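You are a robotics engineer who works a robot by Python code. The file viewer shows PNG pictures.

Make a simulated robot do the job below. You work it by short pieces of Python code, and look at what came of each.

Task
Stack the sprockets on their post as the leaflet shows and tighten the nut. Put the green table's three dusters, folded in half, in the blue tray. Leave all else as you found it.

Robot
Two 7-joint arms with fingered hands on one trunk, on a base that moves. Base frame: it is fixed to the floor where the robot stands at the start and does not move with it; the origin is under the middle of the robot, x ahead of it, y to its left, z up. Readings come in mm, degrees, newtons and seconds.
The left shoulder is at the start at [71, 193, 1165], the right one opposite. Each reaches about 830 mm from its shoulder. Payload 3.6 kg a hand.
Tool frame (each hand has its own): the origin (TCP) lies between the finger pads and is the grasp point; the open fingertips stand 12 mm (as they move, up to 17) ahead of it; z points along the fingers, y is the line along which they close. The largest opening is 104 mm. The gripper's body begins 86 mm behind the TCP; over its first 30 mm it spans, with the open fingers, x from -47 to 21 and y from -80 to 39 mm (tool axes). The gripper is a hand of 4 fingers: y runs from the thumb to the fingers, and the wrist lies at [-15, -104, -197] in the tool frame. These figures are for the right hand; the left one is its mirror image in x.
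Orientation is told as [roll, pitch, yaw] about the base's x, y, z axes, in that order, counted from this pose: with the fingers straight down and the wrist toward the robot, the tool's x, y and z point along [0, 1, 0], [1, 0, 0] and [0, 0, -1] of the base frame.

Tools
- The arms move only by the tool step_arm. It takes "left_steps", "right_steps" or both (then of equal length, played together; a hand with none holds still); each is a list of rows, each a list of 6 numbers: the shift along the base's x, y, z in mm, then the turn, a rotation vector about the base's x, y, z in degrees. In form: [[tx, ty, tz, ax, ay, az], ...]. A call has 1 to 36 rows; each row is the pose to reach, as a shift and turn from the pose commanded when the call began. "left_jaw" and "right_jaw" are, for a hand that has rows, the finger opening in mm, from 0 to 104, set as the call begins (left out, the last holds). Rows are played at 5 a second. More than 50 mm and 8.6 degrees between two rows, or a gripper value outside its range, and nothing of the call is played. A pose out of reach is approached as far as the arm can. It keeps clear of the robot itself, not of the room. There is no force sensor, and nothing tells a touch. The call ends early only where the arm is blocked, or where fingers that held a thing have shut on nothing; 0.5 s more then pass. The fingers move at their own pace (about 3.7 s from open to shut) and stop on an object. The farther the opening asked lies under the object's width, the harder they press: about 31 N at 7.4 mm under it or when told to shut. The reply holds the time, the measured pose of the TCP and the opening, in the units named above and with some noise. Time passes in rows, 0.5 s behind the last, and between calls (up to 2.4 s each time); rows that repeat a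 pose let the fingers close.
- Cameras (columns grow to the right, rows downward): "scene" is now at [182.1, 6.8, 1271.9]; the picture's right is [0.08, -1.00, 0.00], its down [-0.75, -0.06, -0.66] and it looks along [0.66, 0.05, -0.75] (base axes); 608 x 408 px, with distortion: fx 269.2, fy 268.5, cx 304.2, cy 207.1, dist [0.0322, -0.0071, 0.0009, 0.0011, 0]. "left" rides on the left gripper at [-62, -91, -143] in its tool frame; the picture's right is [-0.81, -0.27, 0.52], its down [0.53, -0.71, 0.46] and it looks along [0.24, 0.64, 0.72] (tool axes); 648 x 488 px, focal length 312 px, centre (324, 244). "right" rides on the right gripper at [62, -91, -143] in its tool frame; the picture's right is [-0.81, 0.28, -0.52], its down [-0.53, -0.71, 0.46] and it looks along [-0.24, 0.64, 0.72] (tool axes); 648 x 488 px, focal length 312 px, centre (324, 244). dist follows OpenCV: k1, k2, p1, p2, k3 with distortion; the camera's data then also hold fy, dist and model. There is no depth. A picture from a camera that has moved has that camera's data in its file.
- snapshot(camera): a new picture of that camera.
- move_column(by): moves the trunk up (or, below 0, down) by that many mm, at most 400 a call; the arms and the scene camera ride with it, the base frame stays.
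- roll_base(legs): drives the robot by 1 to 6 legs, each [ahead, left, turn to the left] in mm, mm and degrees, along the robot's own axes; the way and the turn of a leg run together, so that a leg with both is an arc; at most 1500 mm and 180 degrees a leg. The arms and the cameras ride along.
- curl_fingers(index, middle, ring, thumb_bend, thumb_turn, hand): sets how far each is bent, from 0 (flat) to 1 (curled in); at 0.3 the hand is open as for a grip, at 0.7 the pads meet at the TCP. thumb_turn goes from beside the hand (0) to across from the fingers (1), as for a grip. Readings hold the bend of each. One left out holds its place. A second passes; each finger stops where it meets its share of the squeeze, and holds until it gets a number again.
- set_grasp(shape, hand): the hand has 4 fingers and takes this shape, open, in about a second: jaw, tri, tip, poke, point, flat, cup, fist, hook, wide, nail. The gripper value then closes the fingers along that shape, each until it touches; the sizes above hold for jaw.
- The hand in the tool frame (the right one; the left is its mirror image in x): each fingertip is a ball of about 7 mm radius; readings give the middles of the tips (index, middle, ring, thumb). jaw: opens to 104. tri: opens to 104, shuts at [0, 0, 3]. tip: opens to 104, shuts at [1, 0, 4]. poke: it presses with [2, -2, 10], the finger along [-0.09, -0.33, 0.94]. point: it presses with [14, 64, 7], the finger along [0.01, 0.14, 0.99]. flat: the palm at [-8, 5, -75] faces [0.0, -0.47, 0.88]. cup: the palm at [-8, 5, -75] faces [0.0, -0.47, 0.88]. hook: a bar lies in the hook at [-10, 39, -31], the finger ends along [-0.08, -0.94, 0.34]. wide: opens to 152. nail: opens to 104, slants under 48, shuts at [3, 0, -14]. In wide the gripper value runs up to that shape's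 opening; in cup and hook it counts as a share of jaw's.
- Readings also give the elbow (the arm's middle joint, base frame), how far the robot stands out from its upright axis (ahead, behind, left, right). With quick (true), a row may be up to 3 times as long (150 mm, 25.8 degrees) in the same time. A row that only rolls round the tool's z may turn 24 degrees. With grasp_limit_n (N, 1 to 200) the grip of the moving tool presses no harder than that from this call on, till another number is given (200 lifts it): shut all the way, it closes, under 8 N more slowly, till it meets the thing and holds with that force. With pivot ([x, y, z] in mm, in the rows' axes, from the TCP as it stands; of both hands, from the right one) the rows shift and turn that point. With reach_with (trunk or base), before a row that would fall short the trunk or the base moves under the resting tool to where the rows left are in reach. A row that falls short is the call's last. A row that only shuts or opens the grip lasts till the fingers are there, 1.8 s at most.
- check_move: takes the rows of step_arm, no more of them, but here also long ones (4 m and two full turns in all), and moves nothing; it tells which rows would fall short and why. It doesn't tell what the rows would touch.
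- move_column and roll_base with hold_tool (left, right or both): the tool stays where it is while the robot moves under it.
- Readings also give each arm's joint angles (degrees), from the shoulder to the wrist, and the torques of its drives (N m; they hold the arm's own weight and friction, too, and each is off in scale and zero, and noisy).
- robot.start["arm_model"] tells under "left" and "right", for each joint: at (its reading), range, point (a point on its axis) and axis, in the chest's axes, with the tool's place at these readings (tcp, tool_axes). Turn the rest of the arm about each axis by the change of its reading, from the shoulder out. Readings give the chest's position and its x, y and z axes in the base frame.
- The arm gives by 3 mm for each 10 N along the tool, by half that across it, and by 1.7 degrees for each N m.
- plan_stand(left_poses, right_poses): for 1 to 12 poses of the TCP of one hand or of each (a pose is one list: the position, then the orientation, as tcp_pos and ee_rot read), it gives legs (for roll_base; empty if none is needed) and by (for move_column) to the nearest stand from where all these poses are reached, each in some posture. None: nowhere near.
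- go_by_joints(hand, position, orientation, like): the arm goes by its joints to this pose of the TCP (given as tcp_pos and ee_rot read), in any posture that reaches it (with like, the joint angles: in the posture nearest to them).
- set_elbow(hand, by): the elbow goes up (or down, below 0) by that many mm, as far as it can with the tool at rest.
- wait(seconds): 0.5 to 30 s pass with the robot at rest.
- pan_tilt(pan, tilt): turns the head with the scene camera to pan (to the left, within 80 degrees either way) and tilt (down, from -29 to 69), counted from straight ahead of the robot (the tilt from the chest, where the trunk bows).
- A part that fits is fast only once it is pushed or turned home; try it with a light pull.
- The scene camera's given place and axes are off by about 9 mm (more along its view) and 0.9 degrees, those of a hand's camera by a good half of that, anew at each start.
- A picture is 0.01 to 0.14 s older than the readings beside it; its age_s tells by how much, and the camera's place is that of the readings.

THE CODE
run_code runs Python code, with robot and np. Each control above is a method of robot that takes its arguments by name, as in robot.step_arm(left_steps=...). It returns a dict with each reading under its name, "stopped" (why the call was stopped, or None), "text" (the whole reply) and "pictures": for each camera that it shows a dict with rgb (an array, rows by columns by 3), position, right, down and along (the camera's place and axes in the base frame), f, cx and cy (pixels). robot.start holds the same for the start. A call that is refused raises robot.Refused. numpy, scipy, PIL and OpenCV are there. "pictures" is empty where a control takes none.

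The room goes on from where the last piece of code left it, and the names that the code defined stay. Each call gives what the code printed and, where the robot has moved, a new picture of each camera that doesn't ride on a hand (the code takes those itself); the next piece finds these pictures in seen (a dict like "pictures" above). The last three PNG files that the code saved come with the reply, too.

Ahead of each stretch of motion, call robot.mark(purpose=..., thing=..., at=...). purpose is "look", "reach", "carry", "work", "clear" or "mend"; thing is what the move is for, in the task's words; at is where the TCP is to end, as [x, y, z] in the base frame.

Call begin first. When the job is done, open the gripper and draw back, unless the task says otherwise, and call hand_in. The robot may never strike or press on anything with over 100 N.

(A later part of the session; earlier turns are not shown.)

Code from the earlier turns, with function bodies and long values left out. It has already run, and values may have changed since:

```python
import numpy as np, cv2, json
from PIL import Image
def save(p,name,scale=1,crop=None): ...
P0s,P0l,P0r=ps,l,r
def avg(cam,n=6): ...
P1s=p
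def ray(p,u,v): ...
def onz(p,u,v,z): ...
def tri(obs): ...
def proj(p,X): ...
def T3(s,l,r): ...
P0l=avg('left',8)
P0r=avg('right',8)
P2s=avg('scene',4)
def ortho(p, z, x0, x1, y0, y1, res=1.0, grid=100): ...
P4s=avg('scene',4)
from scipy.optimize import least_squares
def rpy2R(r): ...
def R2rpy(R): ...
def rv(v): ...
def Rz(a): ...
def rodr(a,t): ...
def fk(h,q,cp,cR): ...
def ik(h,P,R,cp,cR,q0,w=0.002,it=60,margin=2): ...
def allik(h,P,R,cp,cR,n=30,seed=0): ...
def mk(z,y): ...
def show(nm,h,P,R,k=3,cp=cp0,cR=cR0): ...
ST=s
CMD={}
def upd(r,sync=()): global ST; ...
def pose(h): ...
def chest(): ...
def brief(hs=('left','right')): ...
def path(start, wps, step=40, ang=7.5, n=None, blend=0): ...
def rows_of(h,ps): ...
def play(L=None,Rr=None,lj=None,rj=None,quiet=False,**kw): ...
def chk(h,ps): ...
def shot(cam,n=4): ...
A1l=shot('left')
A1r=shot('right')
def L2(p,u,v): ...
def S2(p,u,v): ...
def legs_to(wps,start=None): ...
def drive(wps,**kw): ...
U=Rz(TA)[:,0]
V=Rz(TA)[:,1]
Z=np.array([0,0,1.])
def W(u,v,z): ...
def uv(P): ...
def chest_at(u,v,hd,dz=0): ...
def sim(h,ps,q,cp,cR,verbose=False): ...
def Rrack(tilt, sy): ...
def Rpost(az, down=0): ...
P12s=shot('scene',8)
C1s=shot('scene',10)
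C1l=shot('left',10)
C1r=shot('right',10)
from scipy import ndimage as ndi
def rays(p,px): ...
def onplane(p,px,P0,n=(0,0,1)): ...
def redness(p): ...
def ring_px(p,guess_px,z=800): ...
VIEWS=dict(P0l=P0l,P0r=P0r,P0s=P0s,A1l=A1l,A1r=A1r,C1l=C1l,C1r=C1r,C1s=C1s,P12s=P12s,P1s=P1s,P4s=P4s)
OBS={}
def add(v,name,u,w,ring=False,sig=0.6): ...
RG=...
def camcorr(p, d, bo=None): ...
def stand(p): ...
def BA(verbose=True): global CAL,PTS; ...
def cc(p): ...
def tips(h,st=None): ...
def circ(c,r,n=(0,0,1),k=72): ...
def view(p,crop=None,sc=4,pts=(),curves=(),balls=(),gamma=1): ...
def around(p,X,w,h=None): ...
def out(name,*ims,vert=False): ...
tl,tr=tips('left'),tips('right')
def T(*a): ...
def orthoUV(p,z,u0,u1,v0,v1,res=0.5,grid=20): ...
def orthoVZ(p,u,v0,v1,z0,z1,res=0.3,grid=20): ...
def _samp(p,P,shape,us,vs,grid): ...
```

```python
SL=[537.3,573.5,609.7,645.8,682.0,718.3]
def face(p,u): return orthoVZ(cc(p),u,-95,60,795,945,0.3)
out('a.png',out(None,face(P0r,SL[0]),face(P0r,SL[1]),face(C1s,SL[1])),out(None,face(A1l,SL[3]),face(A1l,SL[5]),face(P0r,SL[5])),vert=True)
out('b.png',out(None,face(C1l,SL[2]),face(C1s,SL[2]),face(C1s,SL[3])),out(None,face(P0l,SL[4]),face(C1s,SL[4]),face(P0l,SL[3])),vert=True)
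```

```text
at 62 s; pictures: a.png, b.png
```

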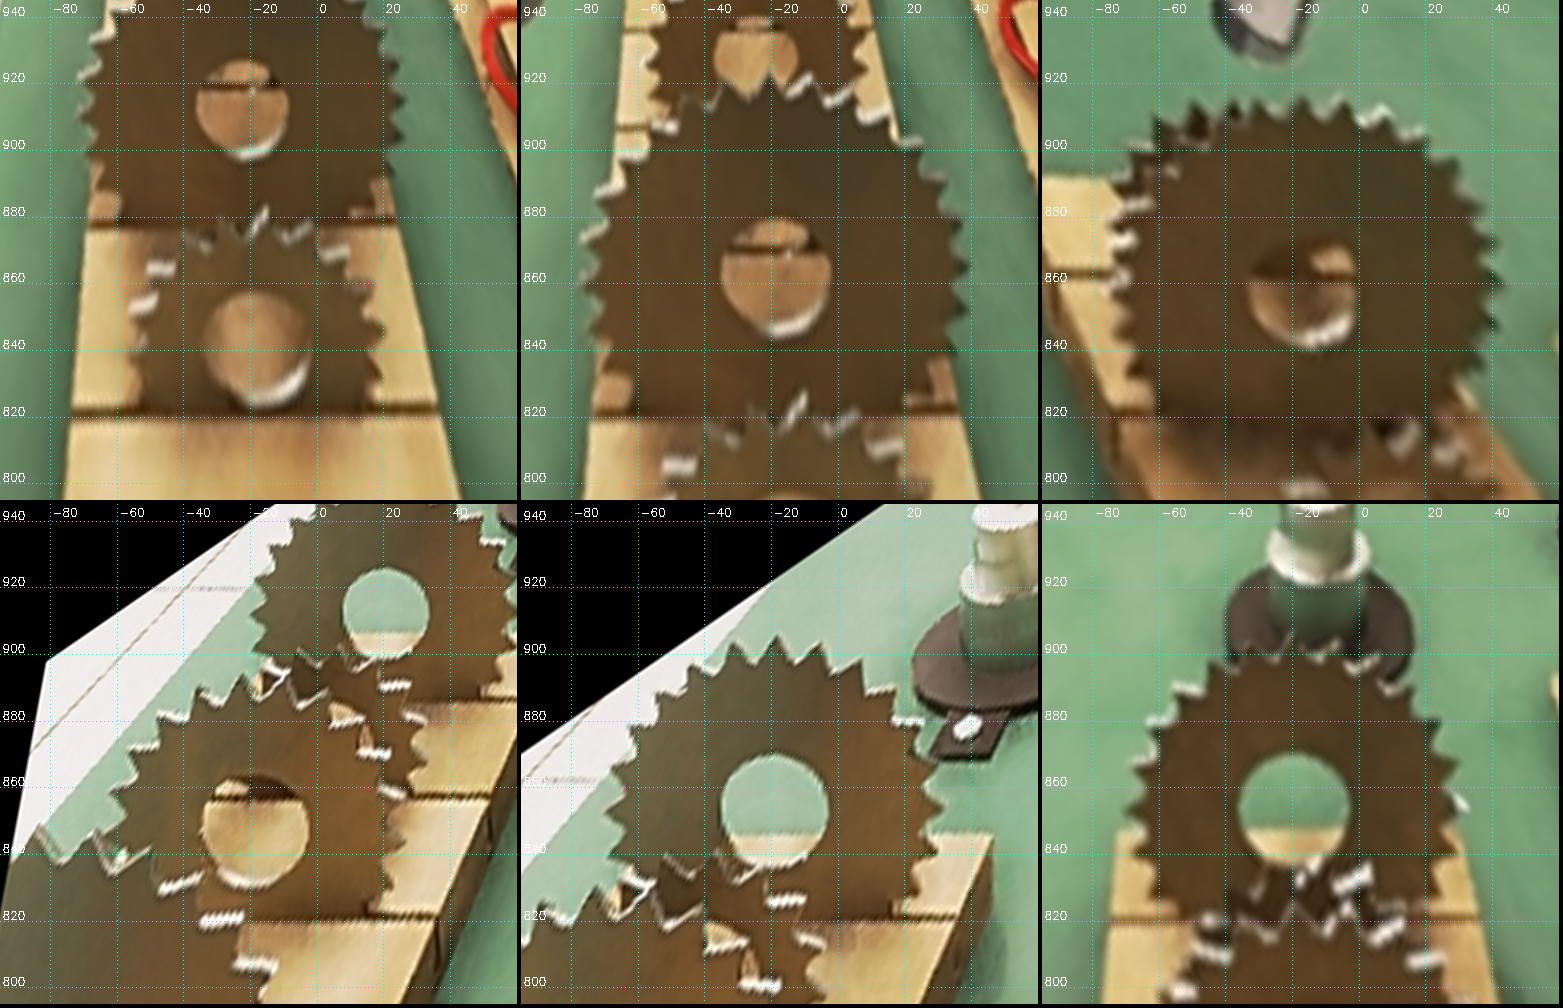

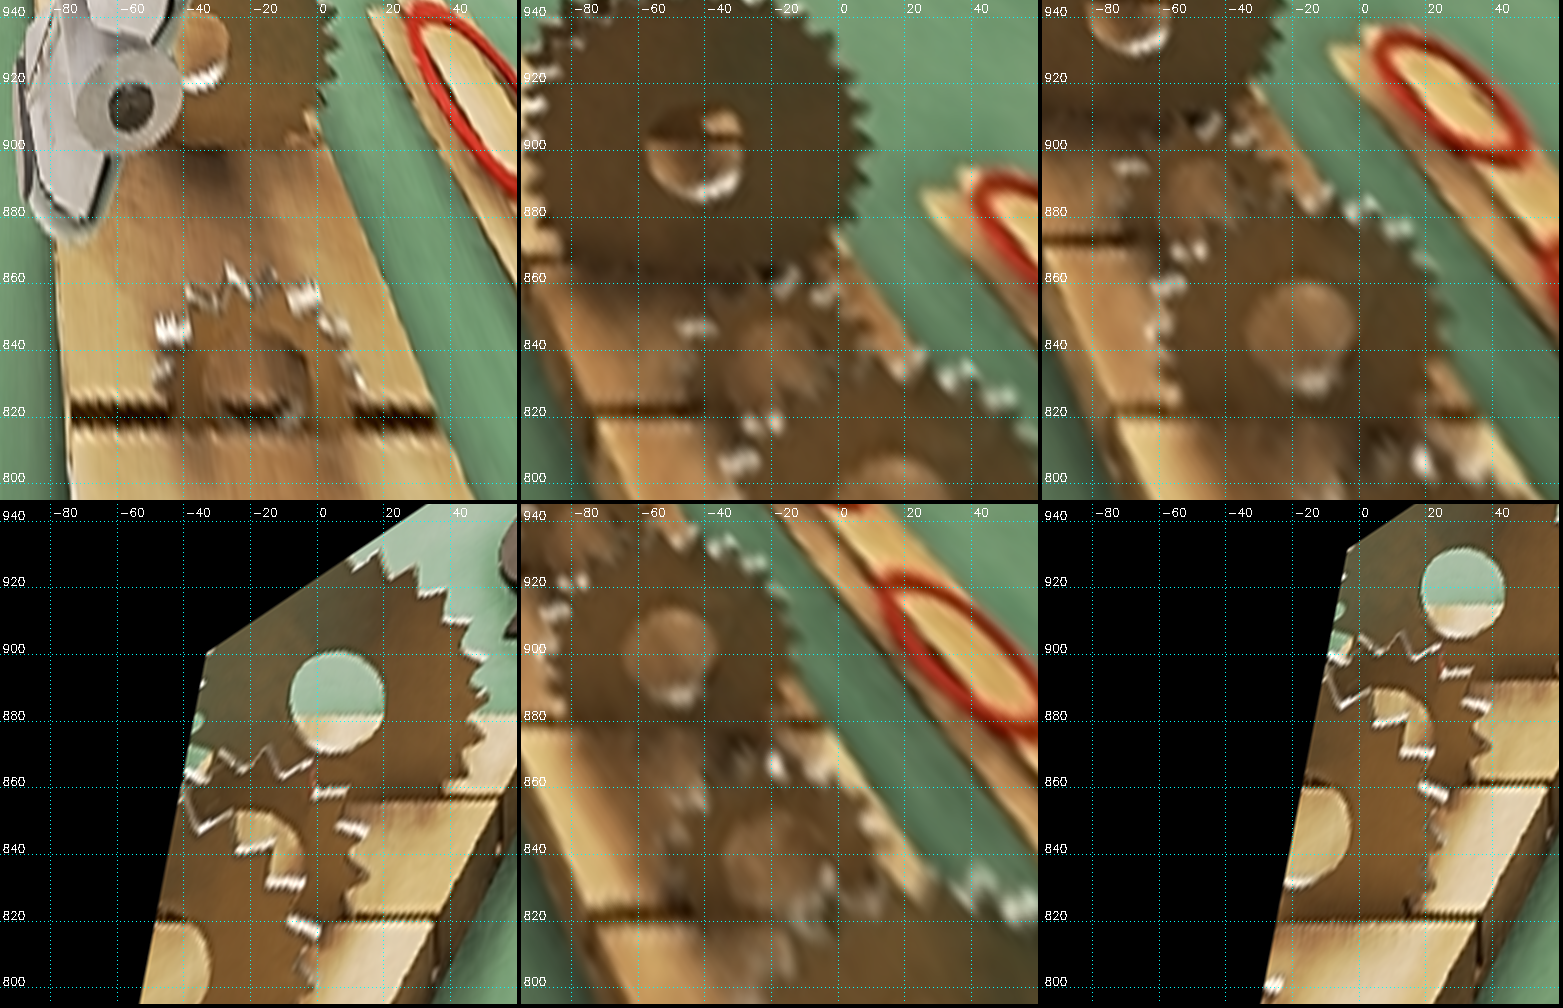

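```python
def post_curves(c,zt=860.5,zs=832.5,rt=15.7,rs=22,zstud=871,rstud=4):
    return [circ(W(c[0],c[1],zt),rt,k=40),circ(W(c[0],c[1],zs),rs,k=40),circ(W(c[0],c[1],zstud),rstud,k=12),circ(W(c[0],c[1],804),42,k=50)]
cv_=post_curves((868.7,-0.3))
ims=[view(cc(p),around(cc(p),W(868.7,0,840),w),520/(2*w),curves=cv_) for p,w in [(C1r,45),(A1l,35),(P0r,28),(C1s,24),(P0l,35),(P12s,24)][:5]]
out('a.png',out(None,*ims[:3]),out(None,*ims[3:]),vert=True)
rc=PTS['ring4'];cv_=[circ(rc+[0,0,1.5],21,k=40),circ(rc+[0,0,1.5],16.3,k=40)]
nc=uv(PTS['nut']);cn=[circ(W(nc[0],nc[1],819.3),15,k=30),circ(W(nc[0],nc[1],798),19,k=30)]
out('b.png',out(None,*[view(cc(p),around(cc(p),rc,w),520/(2*w),curves=cv_) for p,w in [(C1l,30),(C1r,26),(P0l,20)]]),
 out(None,*[view(cc(p),around(cc(p),PTS['nut']-[0,0,10],w),520/(2*w),curves=cn,gamma=0.6) for p,w in [(C1r,24),(P0l,20),(P12s,18)]]),vert=True)
```

```text
at 62 s; pictures: a.png, b.png
```

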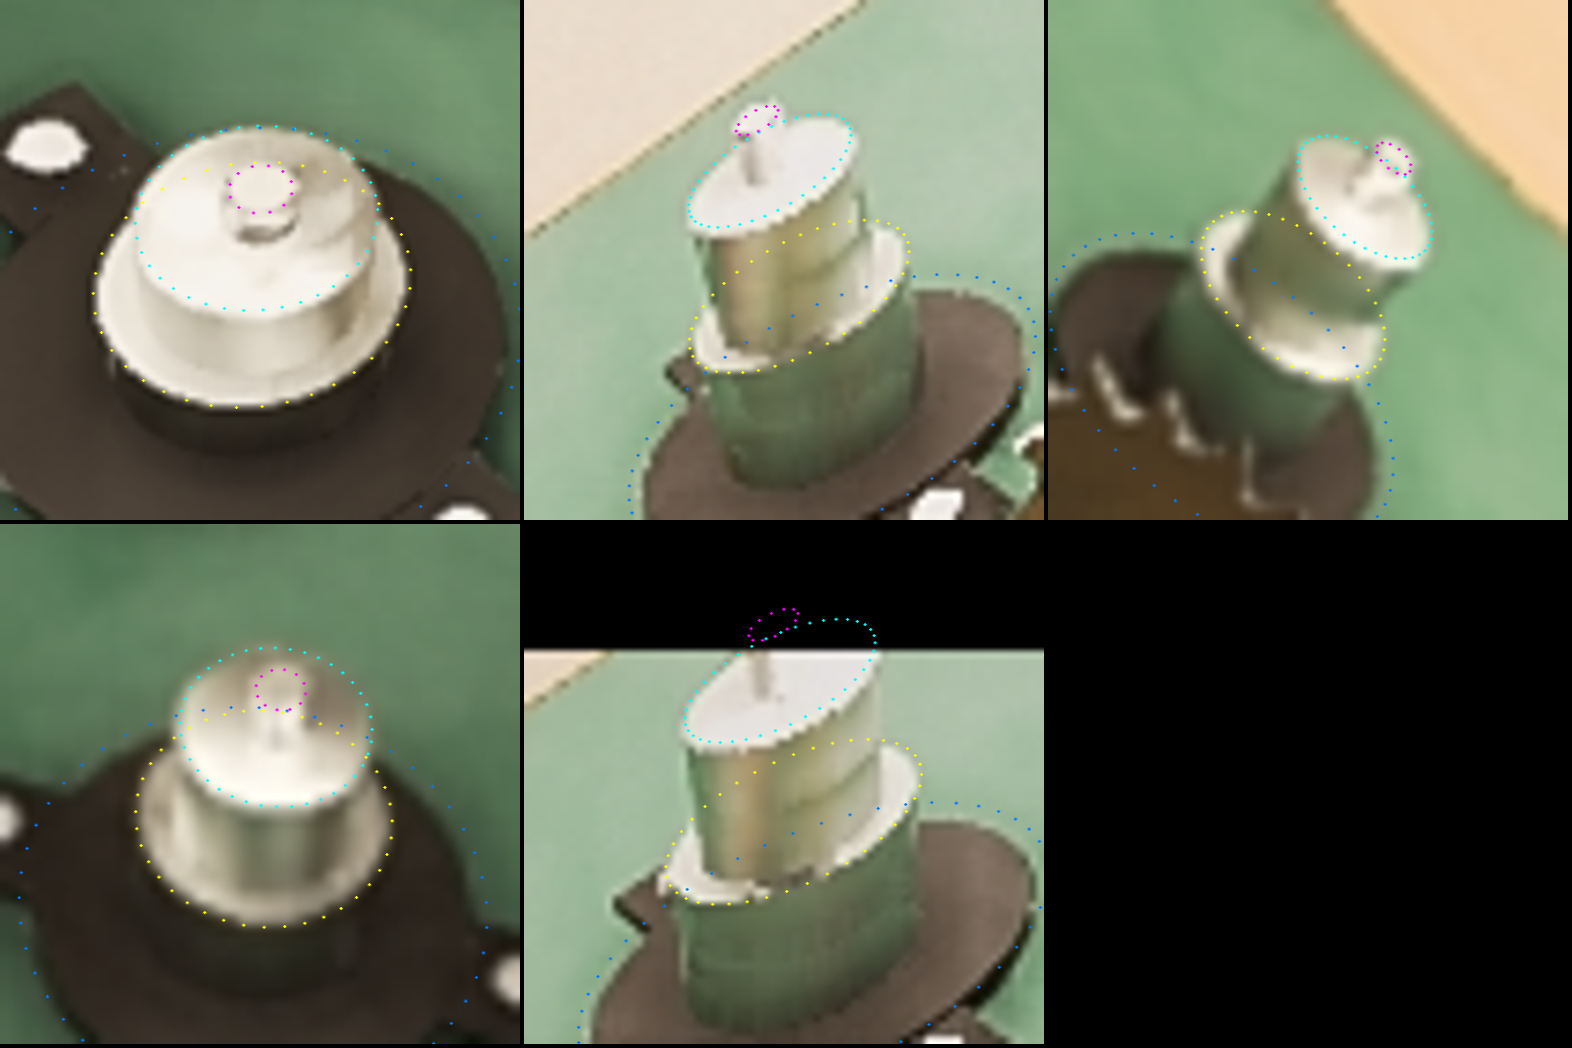

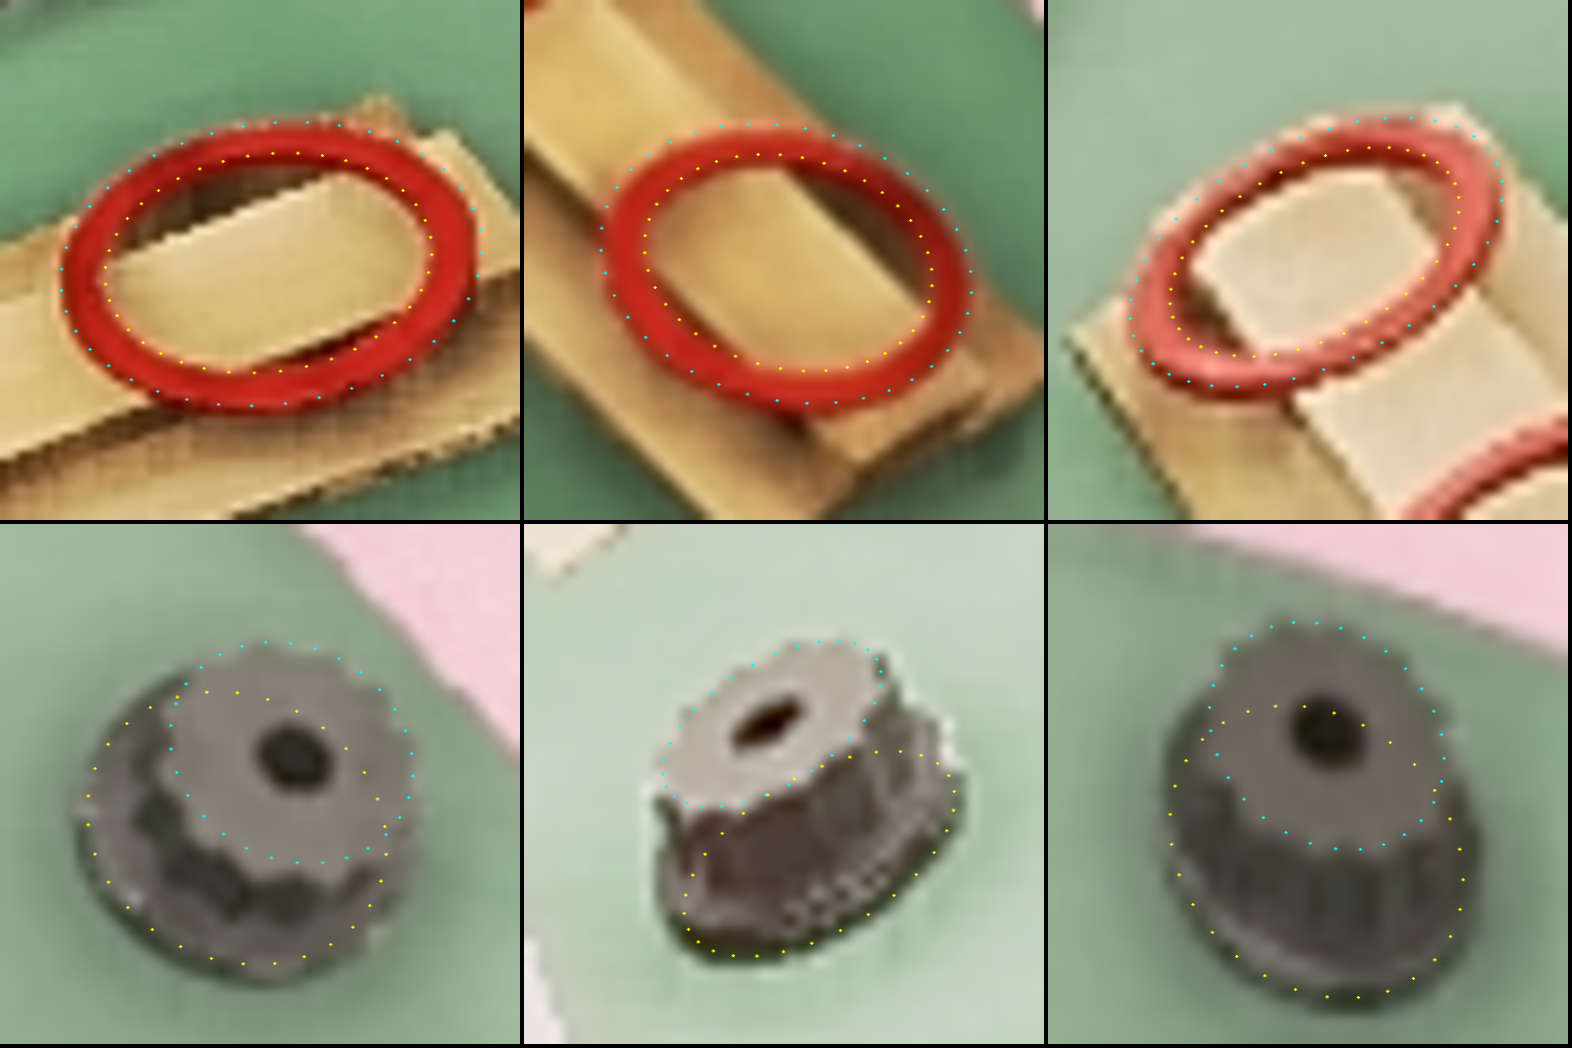

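```python
SPR=[dict(u=575.0,v=-18,z=860,R=59.5,rc=31),dict(u=719.0,v=-19,z=852,R=51.5,rc=28),dict(u=645.8,v=-18.5,z=846,R=45.5,rc=26),dict(u=537.3,v=-18.5,z=841,R=40,rc=24),dict(u=682,v=-18.5,z=836.5,R=35.5,rc=22),dict(u=609.7,v=-18.5,z=832,R=31,rc=21)]
POST=np.array([868.7,-0.3]);ZT=859.8;ZS=832.5;ZTAB=798
def grasp_pose(k,tilt=30):
    s_=SPR[k];R=Rrack(tilt,1);ct=np.array([2.5,0,3.5+s_['rc']])
    return W(s_['u'],s_['v'],s_['z'])-R@ct,R,ct
def report(h,ps,q=None):
    q,worst,mm,qs,el=sim(h,ps,ST[h+'_joint angles'] if q is None else q,*chest())
    print('n',len(ps),'worst %.1f margin %.0f'%(worst,mm),'q',q.round(0),'maxdq',np.abs(np.diff(qs,axis=0)).max().round(0) if len(qs)>1 else 0,'elb',uv(el[-1]).round(0),'min elb z',el[:,2].min().round(0));return q
for tilt in [20,35,45]:
  for az in [30,45]:
    print(tilt,az)
    Pg,Rg,ct=grasp_pose(0,tilt)
    p1=path(CMD['left'],[(Pg-Rg[:,2]*65,Rg),(Pg,Rg),(Pg+Z*70,Rg)]);q=report('left',p1)
    Rp=Rpost(az);Pp=W(*POST,900)-Rp@ct
    p2=path(p1[-1],[(Pp,Rp),(Pp-Z*55,Rp)]);q=report('left',p2,q)
Pg,Rg,ct=grasp_pose(0,35);Rp=Rpost(40);Pp=W(*POST,900)-Rp@ct
chk('left',[(Pg-Rg[:,2]*65,Rg),(Pg,Rg),(Pg+Z*70,Rg),(Pp,Rp),(Pp-Z*55,Rp)]);
```

```text
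20 30
n 18 worst 0.0 margin 9 q [  63.   51.   -9.   97.   95. -100.  -84.] maxdq 10.0 elb [ 501. -339. 1016.] min elb z 991.0
n 19 worst 0.0 margin 2 q [  35.   43.  -49.  132.   15.  -49. -158.] maxdq 6.0 elb [ 566. -417.  925.] min elb z 925.0
20 45
n 18 worst 0.0 margin 9 q [  63.   51.   -9.   97.   95. -100.  -84.] maxdq 10.0 elb [ 501. -339. 1016.] min elb z 991.0
n 21 worst 0.1 margin 1 q [  56.   55.  -65.  126.   39.  -33. -171.] maxdq 12.0 elb [ 509. -373.  992.] min elb z 942.0
35 30
n 19 worst 0.0 margin 9 q [ 45.  56.   1. 107.  99. -83. -95.] maxdq 11.0 elb [ 495. -404. 1009.] min elb z 983.0
n 18 worst 0.0 margin 2 q [  32.   41.  -45.  132.   17.  -50. -162.] maxdq 6.0 elb [ 576. -425.  917.] min elb z 917.0
35 45
n 19 worst 0.0 margin 9 q [ 45.  56.   1. 107.  99. -83. -95.] maxdq 11.0 elb [ 495. -404. 1009.] min elb z 983.0
n 19 worst 0.1 margin 1 q [  56.   55.  -65.  126.   39.  -33. -171.] maxdq 12.0 elb [ 509. -373.  992.] min elb z 940.0
45 30
n 19 worst 0.0 margin 8 q [  31.   59.    9.  112.  103.  -71. -105.] maxdq 12.0 elb [ 496. -446. 1010.] min elb z 983.0
n 17 worst 0.0 margin 3 q [  31.   40.  -44.  132.   17.  -50. -164.] maxdq 6.0 elb [ 579. -427.  915.] min elb z 915.0
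45 45
n 19 worst 0.0 margin 8 q [  31.   59.    9.  112.  103.  -71. -105.] maxdq 12.0 elb [ 496. -446. 1010.] min elb z 983.0
n 18 worst 0.1 margin 1 q [  56.   55.  -65.  126.   39.  -33. -171.] maxdq 11.0 elb [ 509. -373.  992.] min elb z 948.0
every row is in reach
left fingertips at the last pose, as now bent (base frame): [[831.0, -136.0, 787.0], [844.0, -148.0, 786.0], [852.0, -164.0, 785.0], [835.0, -141.0, 904.0]]
at 62 s; pictures: scene
```

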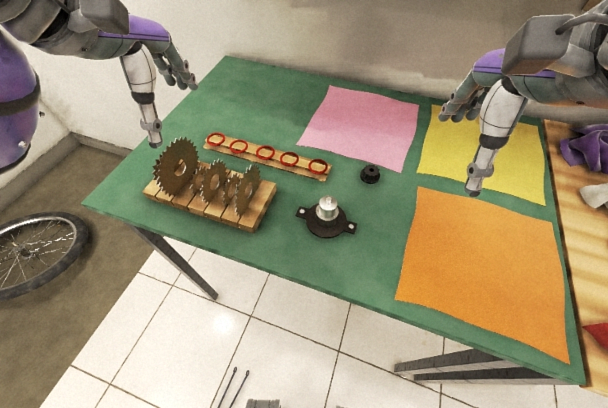

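```python
Pg,Rg,ct=grasp_pose(0,35)
robot.mark(purpose='reach',thing='largest sprocket',at=list(Pg))
play(L=path(CMD['left'],[(Pg-Rg[:,2]*55,Rg)]),lj=22)
print(ST['left_fingertips'],ST['left_bend'])
D1l=shot('left');D1s=shot('scene');D1r=shot('right')
def sprc(k):
    s_=SPR[k];c=W(s_['u'],s_['v'],s_['z']);return [circ(c,16.3,U,40),circ(c,s_['R'],U,80)]
out('l.png',view(cc(D1l),None,2,curves=sprc(0),balls=tips('left'),pts=[[PTS[n] for n in PTS]]))
out('s.png',view(cc(D1s),(60,60,300,260),6,curves=sprc(0),balls=tips('left')))
```

```text
t 65.1 stopped None base [899.9, -566.1, 96.8] chest [895.1, -510.1, 1174.8]
left [560.2, -150.5, 932.6] [35.1, -0.2, -8.1] w 22.2 q [31.3, 59.7, 8.5, 111.4, 102.3, -78.1, -98.5] elb [428.0, -511.0, 1013.0]
[[-6.2, 17.5, 3.5], [10.3, 17.8, 4.7], [26.6, 19.1, -0.3], [-0.3, -18.9, 2.9]] [0.62, 0.61, 0.61, 0.61, 1.0]
at 65 s; pictures: scene, l.png, s.png
```

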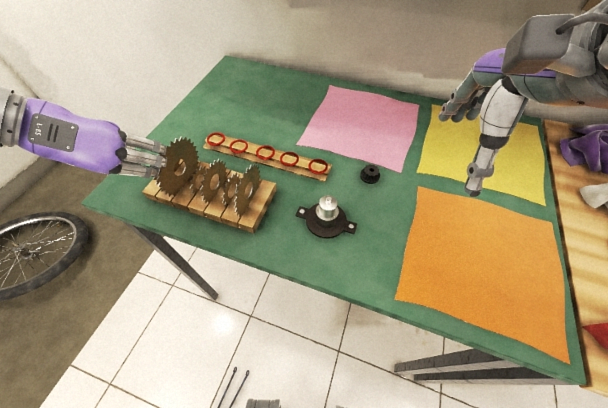

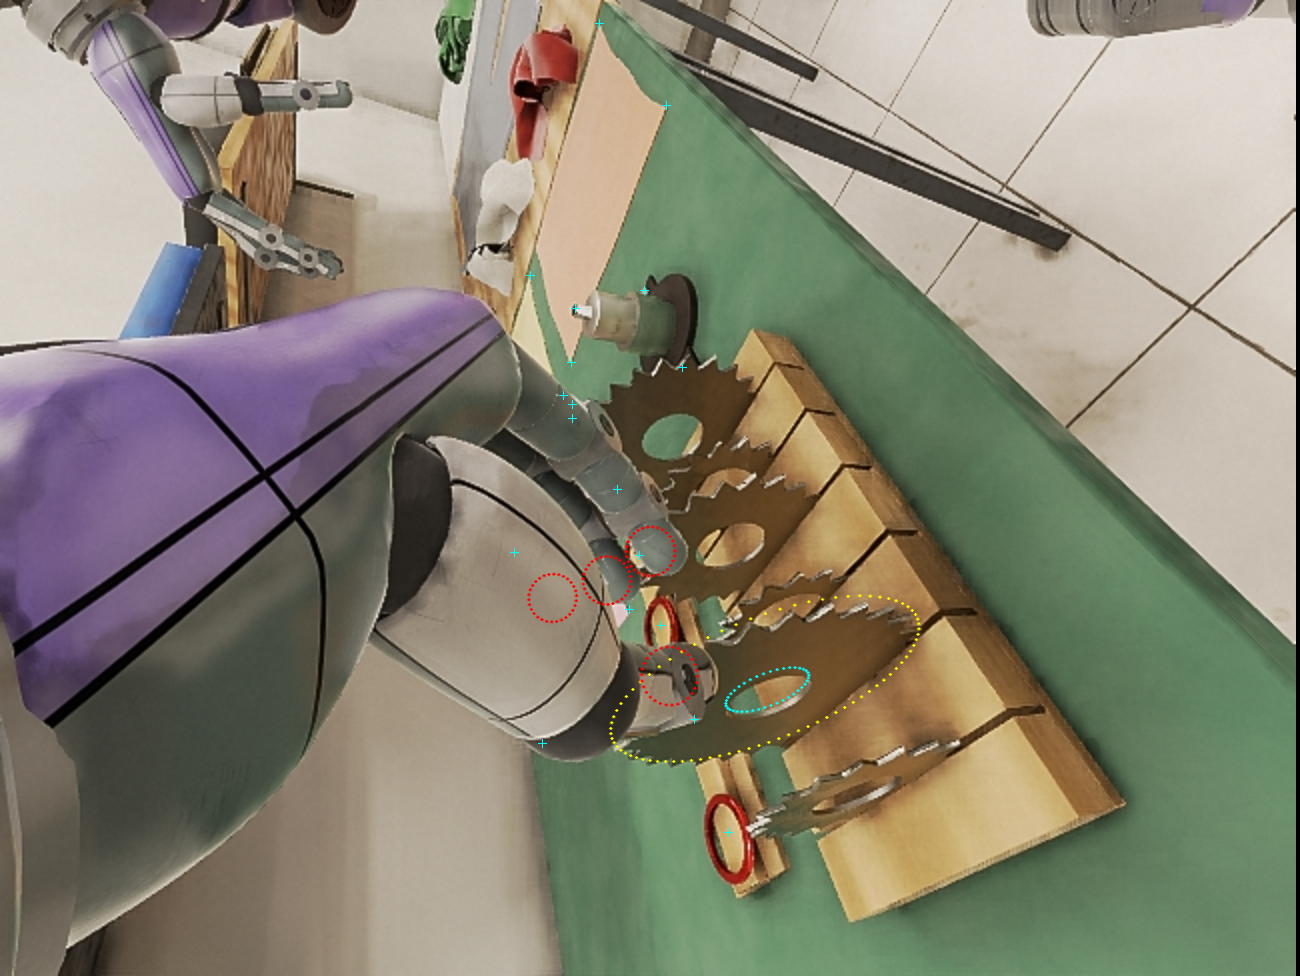

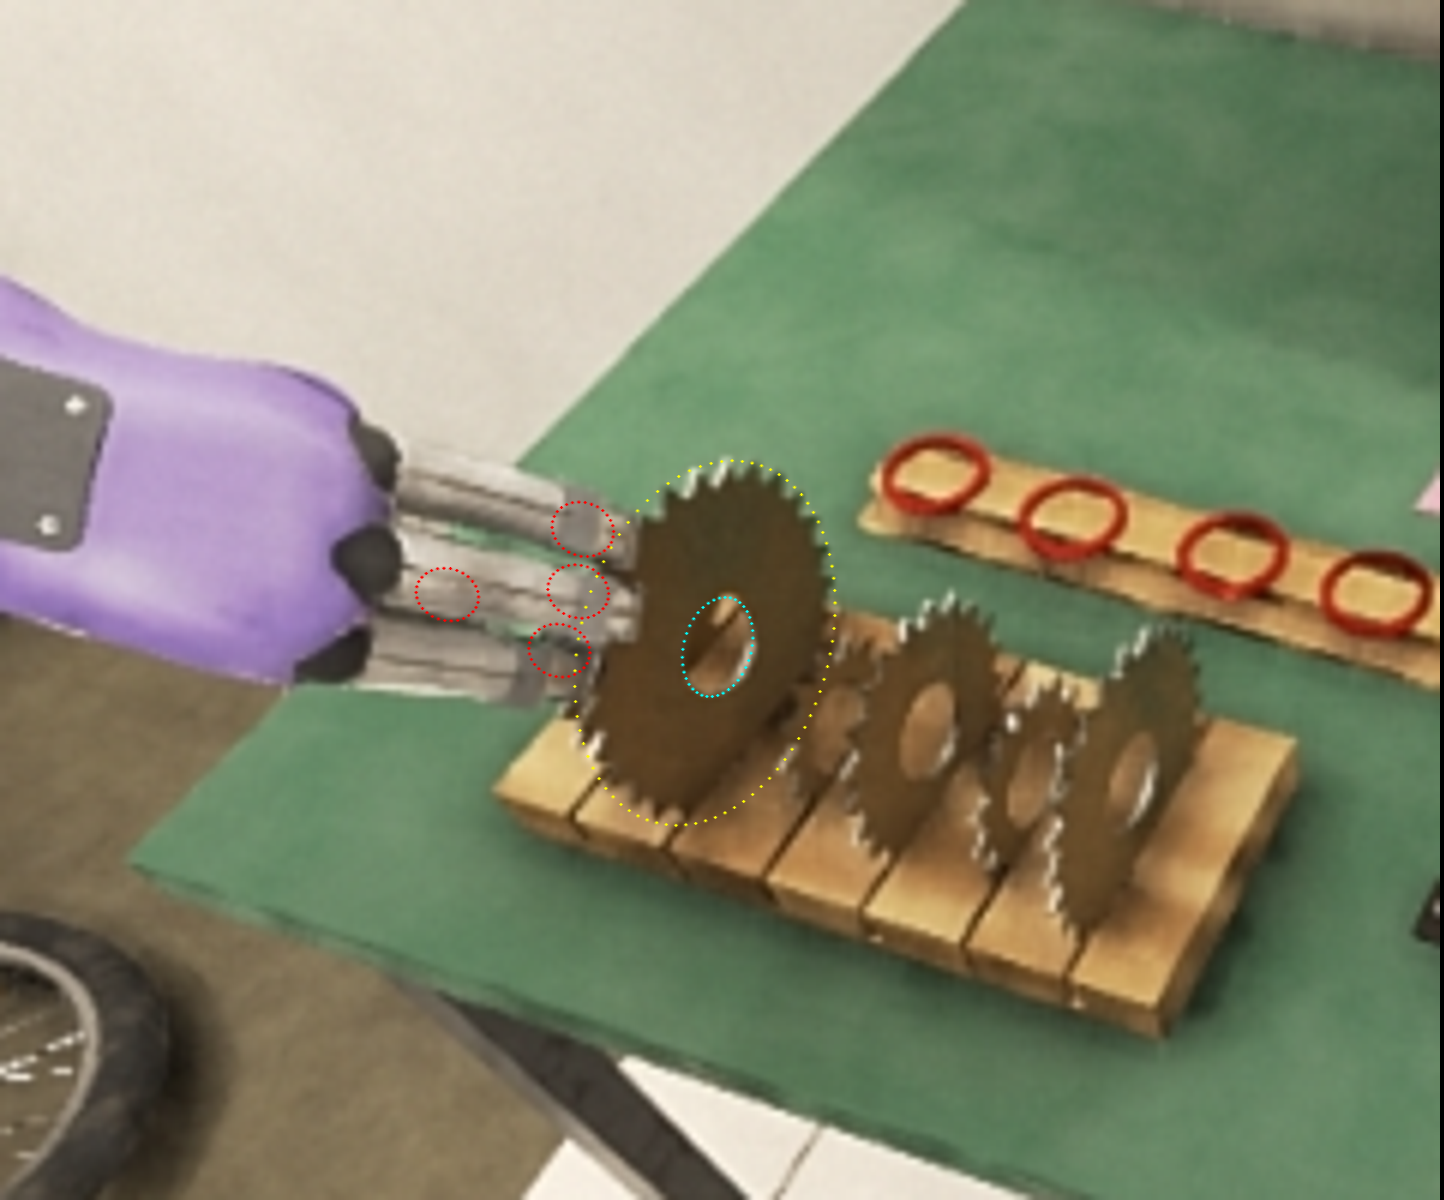

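```python
VIEWS['D1l']=D1l
add('D1l','ring0',729,838,ring=True);add('D1l','stud',575,311);add('D1l','orFL',666,105);add('D1l','orBL',572,364)
BA()
Pg,Rg,ct=grasp_pose(0,35);Pg=Pg-U*0.3
robot.mark(purpose='reach',thing='largest sprocket',at=list(Pg))
play(L=path(CMD['left'],[(Pg,Rg)],step=20),quiet=True)
play(L=[(Pg,Rg)],lj=0)
print(ST['left_fingertips'],ST['left_bend'])
D2l=shot('left');D2s=shot('scene')
out('l.png',view(cc(D2l),(200,150,520,450),4,balls=tips('left')))
```

```text
rms 0.7301085568793906
left [ 0.92  0.7  12.78 -0.14 -0.35 -0.19  0.  ] +- [0.89 0.67 0.88 0.07 0.11 0.08 0.05]
right [ 3.92 -3.73 -3.18  0.49 -0.5  -0.24  0.01] +- [0.97 0.77 0.91 0.08 0.09 0.07 0.05]
scene [-1.85 -4.06  3.14  0.57  0.15  0.24  0.  ] +- [0.93 0.81 0.55 0.09 0.07 0.03 0.05]
[[-0.71  1.85  0.04]
 [-0.56  1.69  0.03]]
nut [926.2 139.1 818.3] [0.8 0.7 1.1]
orBL [1028.7  145.5  797.2] [1.  0.8 1.1]
orFL [1020.1 -107.4  797.2] [1.1 0.7 1.1]
orFR [1270.  -112.1  797.5] [1.5 0.9 1.3]
pinkBL [749.7 428.5 798.1] [0.8 1.2 1.2]
pinkBR [998.5 423.7 796.6] [1.1 1.2 1.2]
pinkFL [741.2 175.1 797.5] [0.6 0.6 1. ]
pinkFR [989.4 171.  796.7] [0.9 0.8 1.1]
ring0 [561.8 117.6 810.3] [0.3 0.4 0.8]
ring1 [623.1 114.6 810.3] [0.3 0.4 0.8]
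ring2 [688.9 117.3 810.3] [0.4 0.4 0.8]
ring3 [747.  116.9 810.3] [0.4 0.4 0.8]
ring4 [814.  117.4 810.3] [0.4 0.5 0.8]
screwL [818.2   1.5 802.7] [0.6 0.5 1. ]
screwR [919.2   0.1 803.3] [0.8 1.3 3.8]
stud [868.7   1.1 870. ] [0.7 0.6 0.9]
yelFL [1022.   184.5  796.2] [0.9 0.9 1.2]
yelFR [1271.7  178.2  797.2] [1.4 1.1 1.2]
P0s mean 0.43 max 1.04 yelFR
P0l mean 0.34 max 0.98 yelFL
P0r mean 0.42 max 0.94 orFR
A1l mean 0.50 max 1.99 stud
A1r mean 0.42 max 1.07 pinkFL
C1l mean 0.33 max 0.66 pinkBL
C1r mean 0.37 max 0.71 nut
C1s mean 0.30 max 0.75 pinkBR
P12s mean 0.33 max 0.61 nut
P4s mean 0.11 max 0.17 ring0
P1s mean 0.72 max 1.51 orBL
D1l mean 0.38 max 0.57 orFL
t 67.9 stopped None base [899.9, -566.1, 96.8] chest [894.8, -510.2, 1174.7]
left [563.6, -119.6, 886.5] [35.0, 0.0, -8.1] w 0.0 q [38.0, 54.8, -1.6, 103.8, 97.0, -76.4, -103.4] elb [442.0, -487.0, 992.0]
[[-4.9, 3.3, 3.0], [9.5, 4.0, 2.9], [27.8, 4.5, 0.6], [0.4, -6.6, 2.6]] [0.71, 0.71, 0.71, 0.69, 1.0]
at 68 s; pictures: scene, l.png
```

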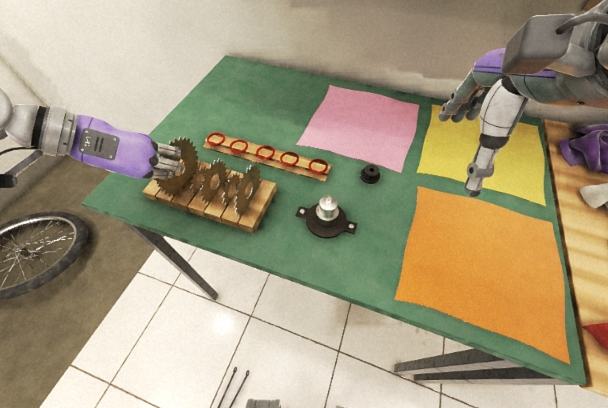

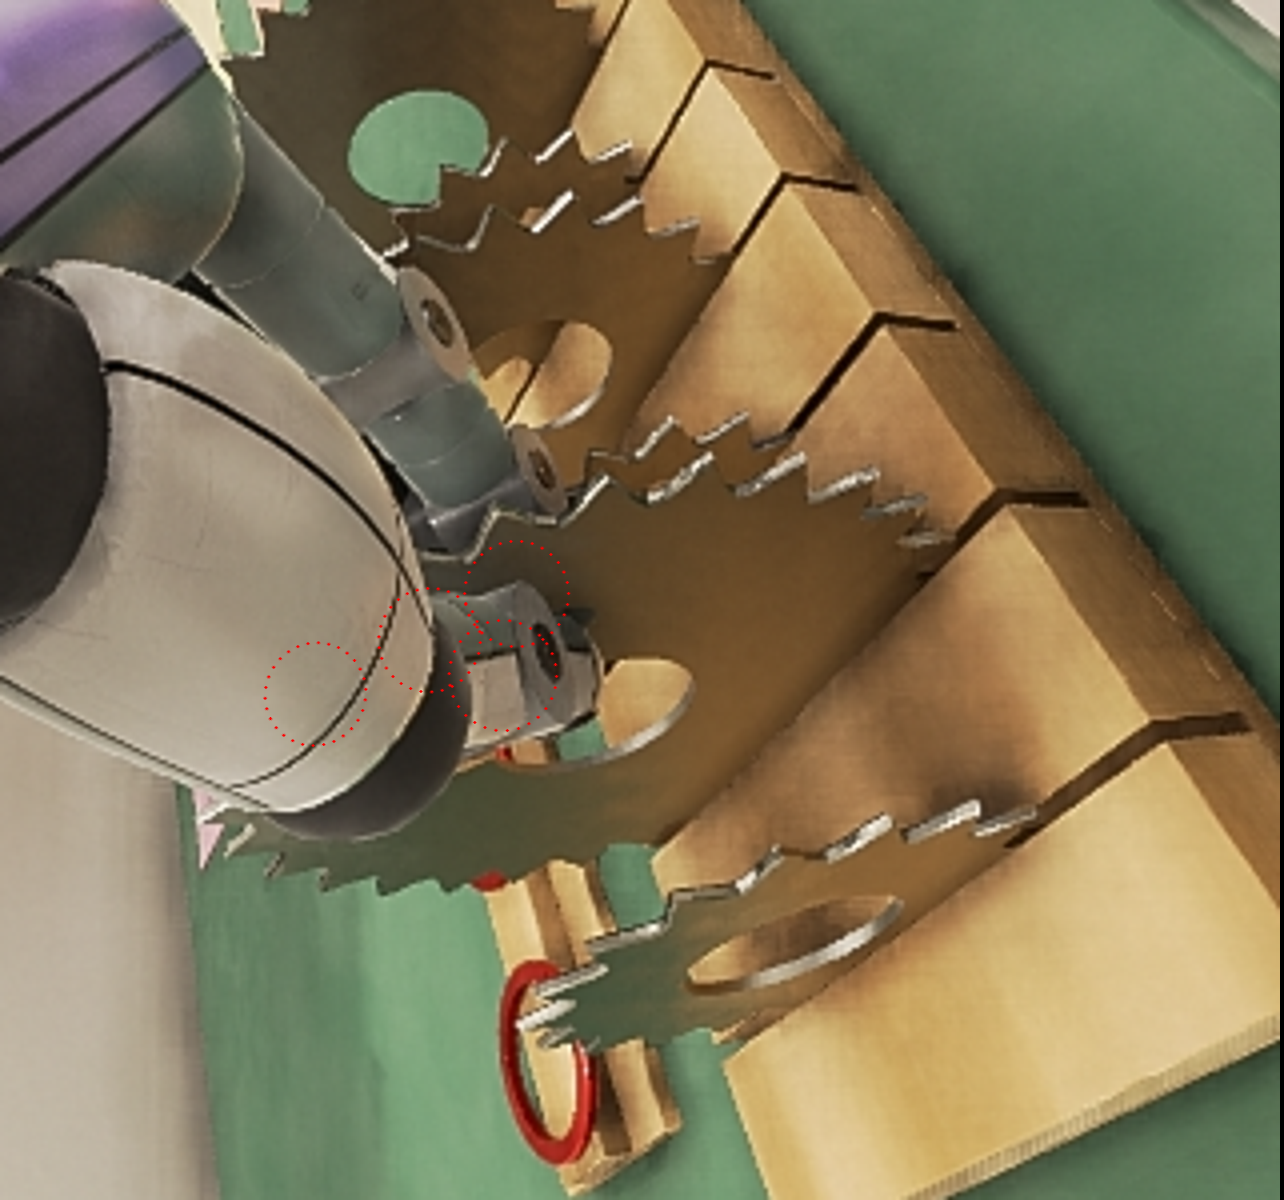

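```python
for s_ in SPR: s_['v']+=1.4;s_['z']-=1
POST=np.array([868.7,1.1]);ZT=858.9;ZS=831.6;ZTAB=797
robot.mark(purpose='carry',thing='largest sprocket',at=list(W(*POST,880)-Rpost(40)@ct))
play(L=path(CMD['left'],[(Pg+Z*12,Rg,12),(Pg+Z*45,Rg,18)]))
print(ST['left_fingertips'],ST['left_bend'])
D3l=shot('left');D3s=shot('scene')
P,R=pose('left');c=P+R@ct
out('l.png',view(cc(D3l),(200,150,520,450),4,curves=[circ(c,16.3,R[:,1]),circ(c,59.5,R[:,1])]))
out('s.png',view(cc(D3s),(60,60,300,260),5,curves=[circ(c,16.3,R[:,1]),circ(c,59.5,R[:,1])]))
```

```text
t 68.9 stopped None base [899.9, -566.1, 96.8] chest [895.0, -510.1, 1174.8]
left [563.5, -119.5, 932.3] [34.9, -0.1, -7.9] w 0.0 q [42.2, 57.4, -0.5, 106.3, 99.6, -79.3, -97.9] elb [433.0, -478.0, 1009.0]
[[-5.3, 5.1, 4.1], [12.9, 2.9, 1.9], [27.1, 0.0, -0.6], [-1.8, -6.4, 1.6]] [0.7, 0.71, 0.72, 0.7, 1.0]
at 69 s; pictures: scene, l.png, s.png
```

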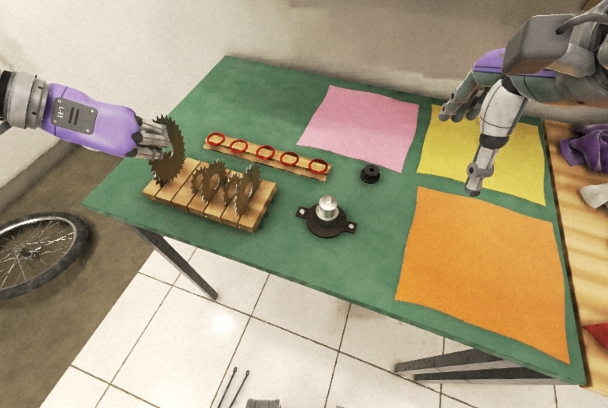

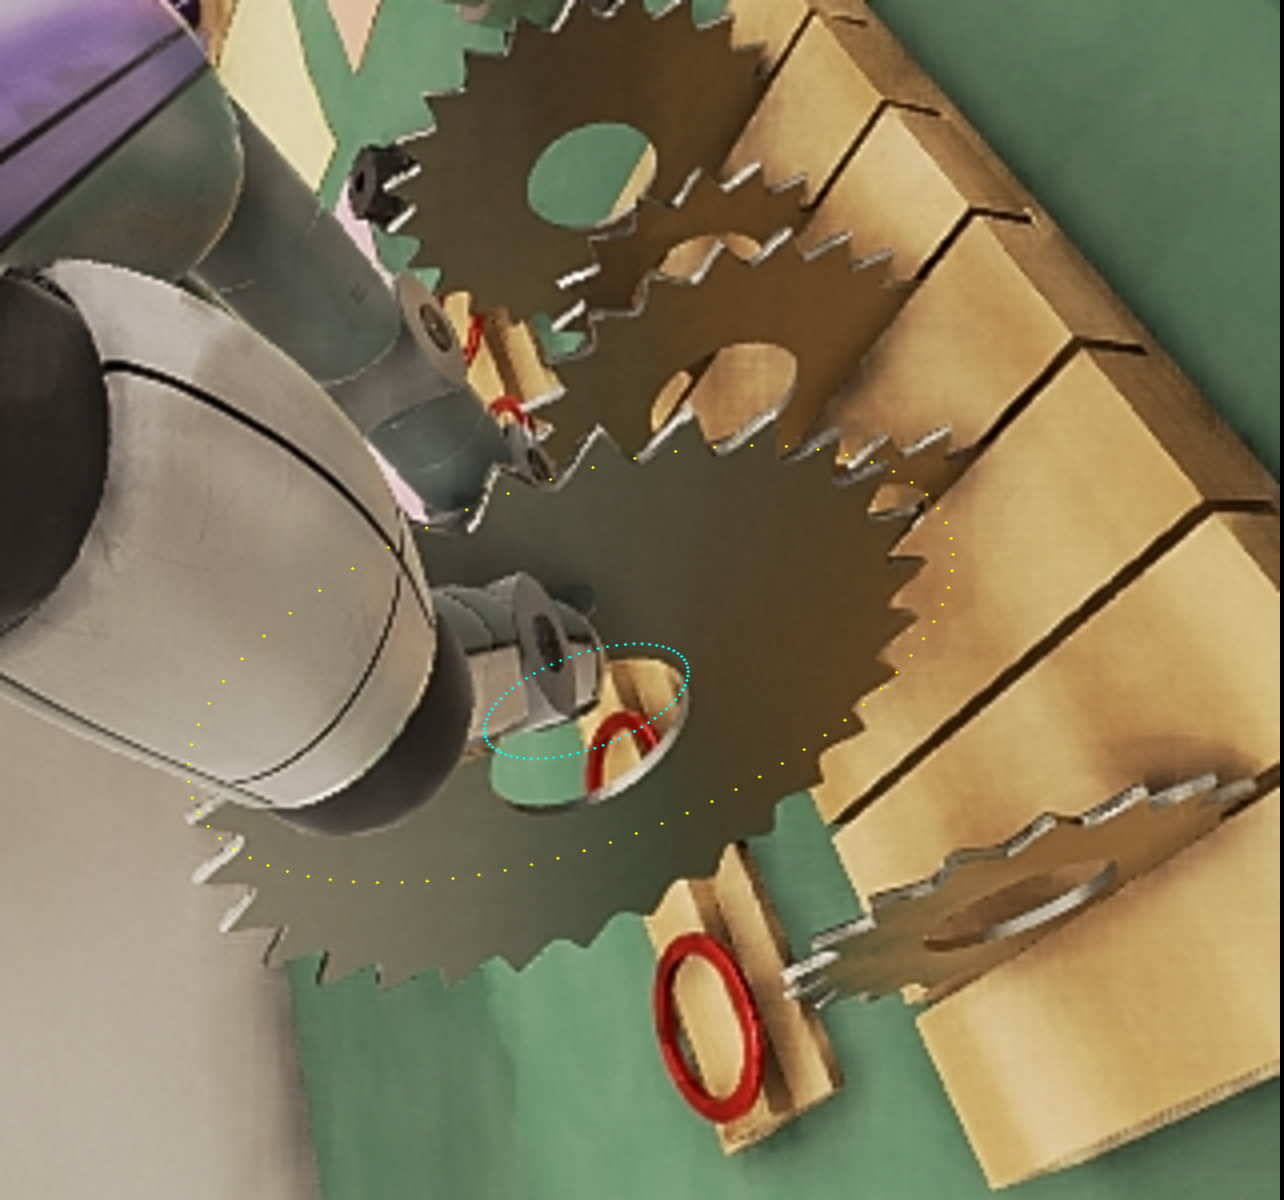

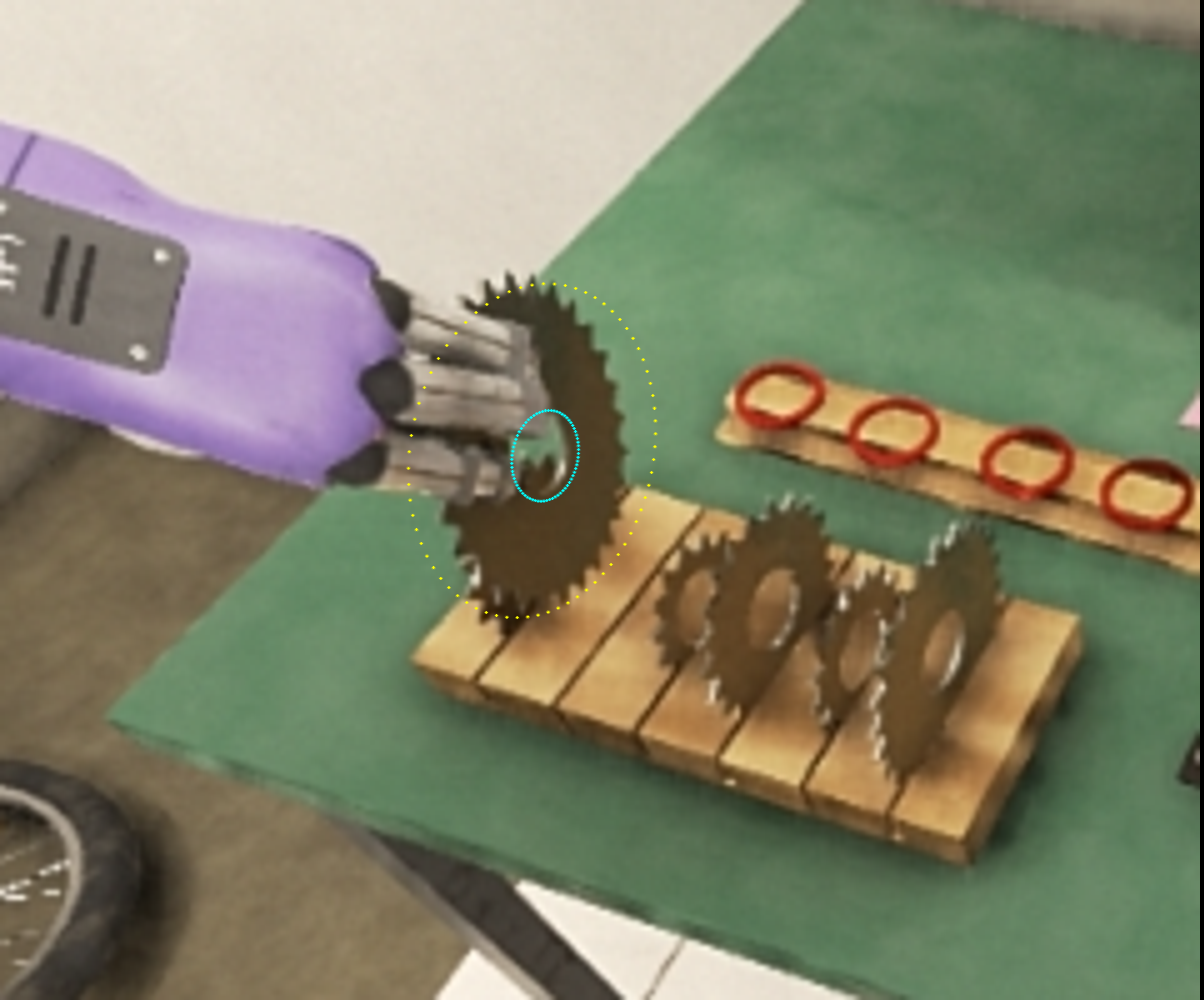

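```python
def nvec(R,a): # normal from two tilt angles about tool x and z, nominal = -y (thumb side)
    return R@rv([a[0],0,a[1]])@np.array([0,-1.,0])
def fit_pts(obs,P,R,x0):
    # obs: (cam, px array, radius); pose in tool frame x=[cx,cy,cz,ax,az]
    def res(x):
        c=P+R@x[:3];n=nvec(R,x[3:5]);o=[]
        for p,px,r in obs:
            cc_=c+n*np.sign((p['position']-c)@n)*1.0
            q=proj(p,circ(cc_,r,n,720));d=np.linalg.norm(q[None]-px[:,None],axis=2)
            i=d.argmin(1);t=q[(i+1)%720]-q[i-1];t/=np.linalg.norm(t,axis=1,keepdims=True)
            e=px-q[i];o.append(e[:,0]*t[:,1]-e[:,1]*t[:,0])
        return np.concatenate(o)
    o=least_squares(res,x0,loss='soft_l1',f_scale=0.5,diff_step=None,x_scale=1.0);return o.x,np.sqrt(np.mean(o.fun**2))
def cpx(a,crop,sc): return (np.array(a,float)+.5)/sc-.5+np.array(crop[:2])
tl_=cpx([(598,428),(497,467),(925,556),(918,612),(898,672),(868,730),(826,782),(775,830),(585,947),(518,970),(448,987),(380,990),(320,985),(268,963),(224,930),(194,880)],(200,150),4)
hl_=cpx([(491,770),(505,800),(545,812),(600,803),(655,770),(684,725),(688,690),(670,660),(640,650)],(200,150),4)
ts_=cpx([(510,274),(537,278),(560,290),(620,430),(624,470),(618,520),(590,575),(540,615),(485,622),(455,555),(443,515)],(60,60),5)
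x,e=fit_pts([(cc(D3l),tl_,59.5),(cc(D3l),hl_,16.3),(cc(D3s),ts_,59.5)],P,R,np.r_[ct,10,0]);print(x,e)
c=P+R@x[:3];n=nvec(R,x[3:]);print('normal tool',R.T@n)
out('l.png',view(cc(D3l),(200,150,520,450),4,curves=[circ(c+n,16.3,n),circ(c+n,59.5,n,150),circ(c+n,52.5,n,150)]))
```

```text
[  3.5  -4.4  33.9   5.6 -11.9] 0.9997339591034213
normal tool [-0.2 -1.  -0.1]
at 69 s; pictures: l.png
```

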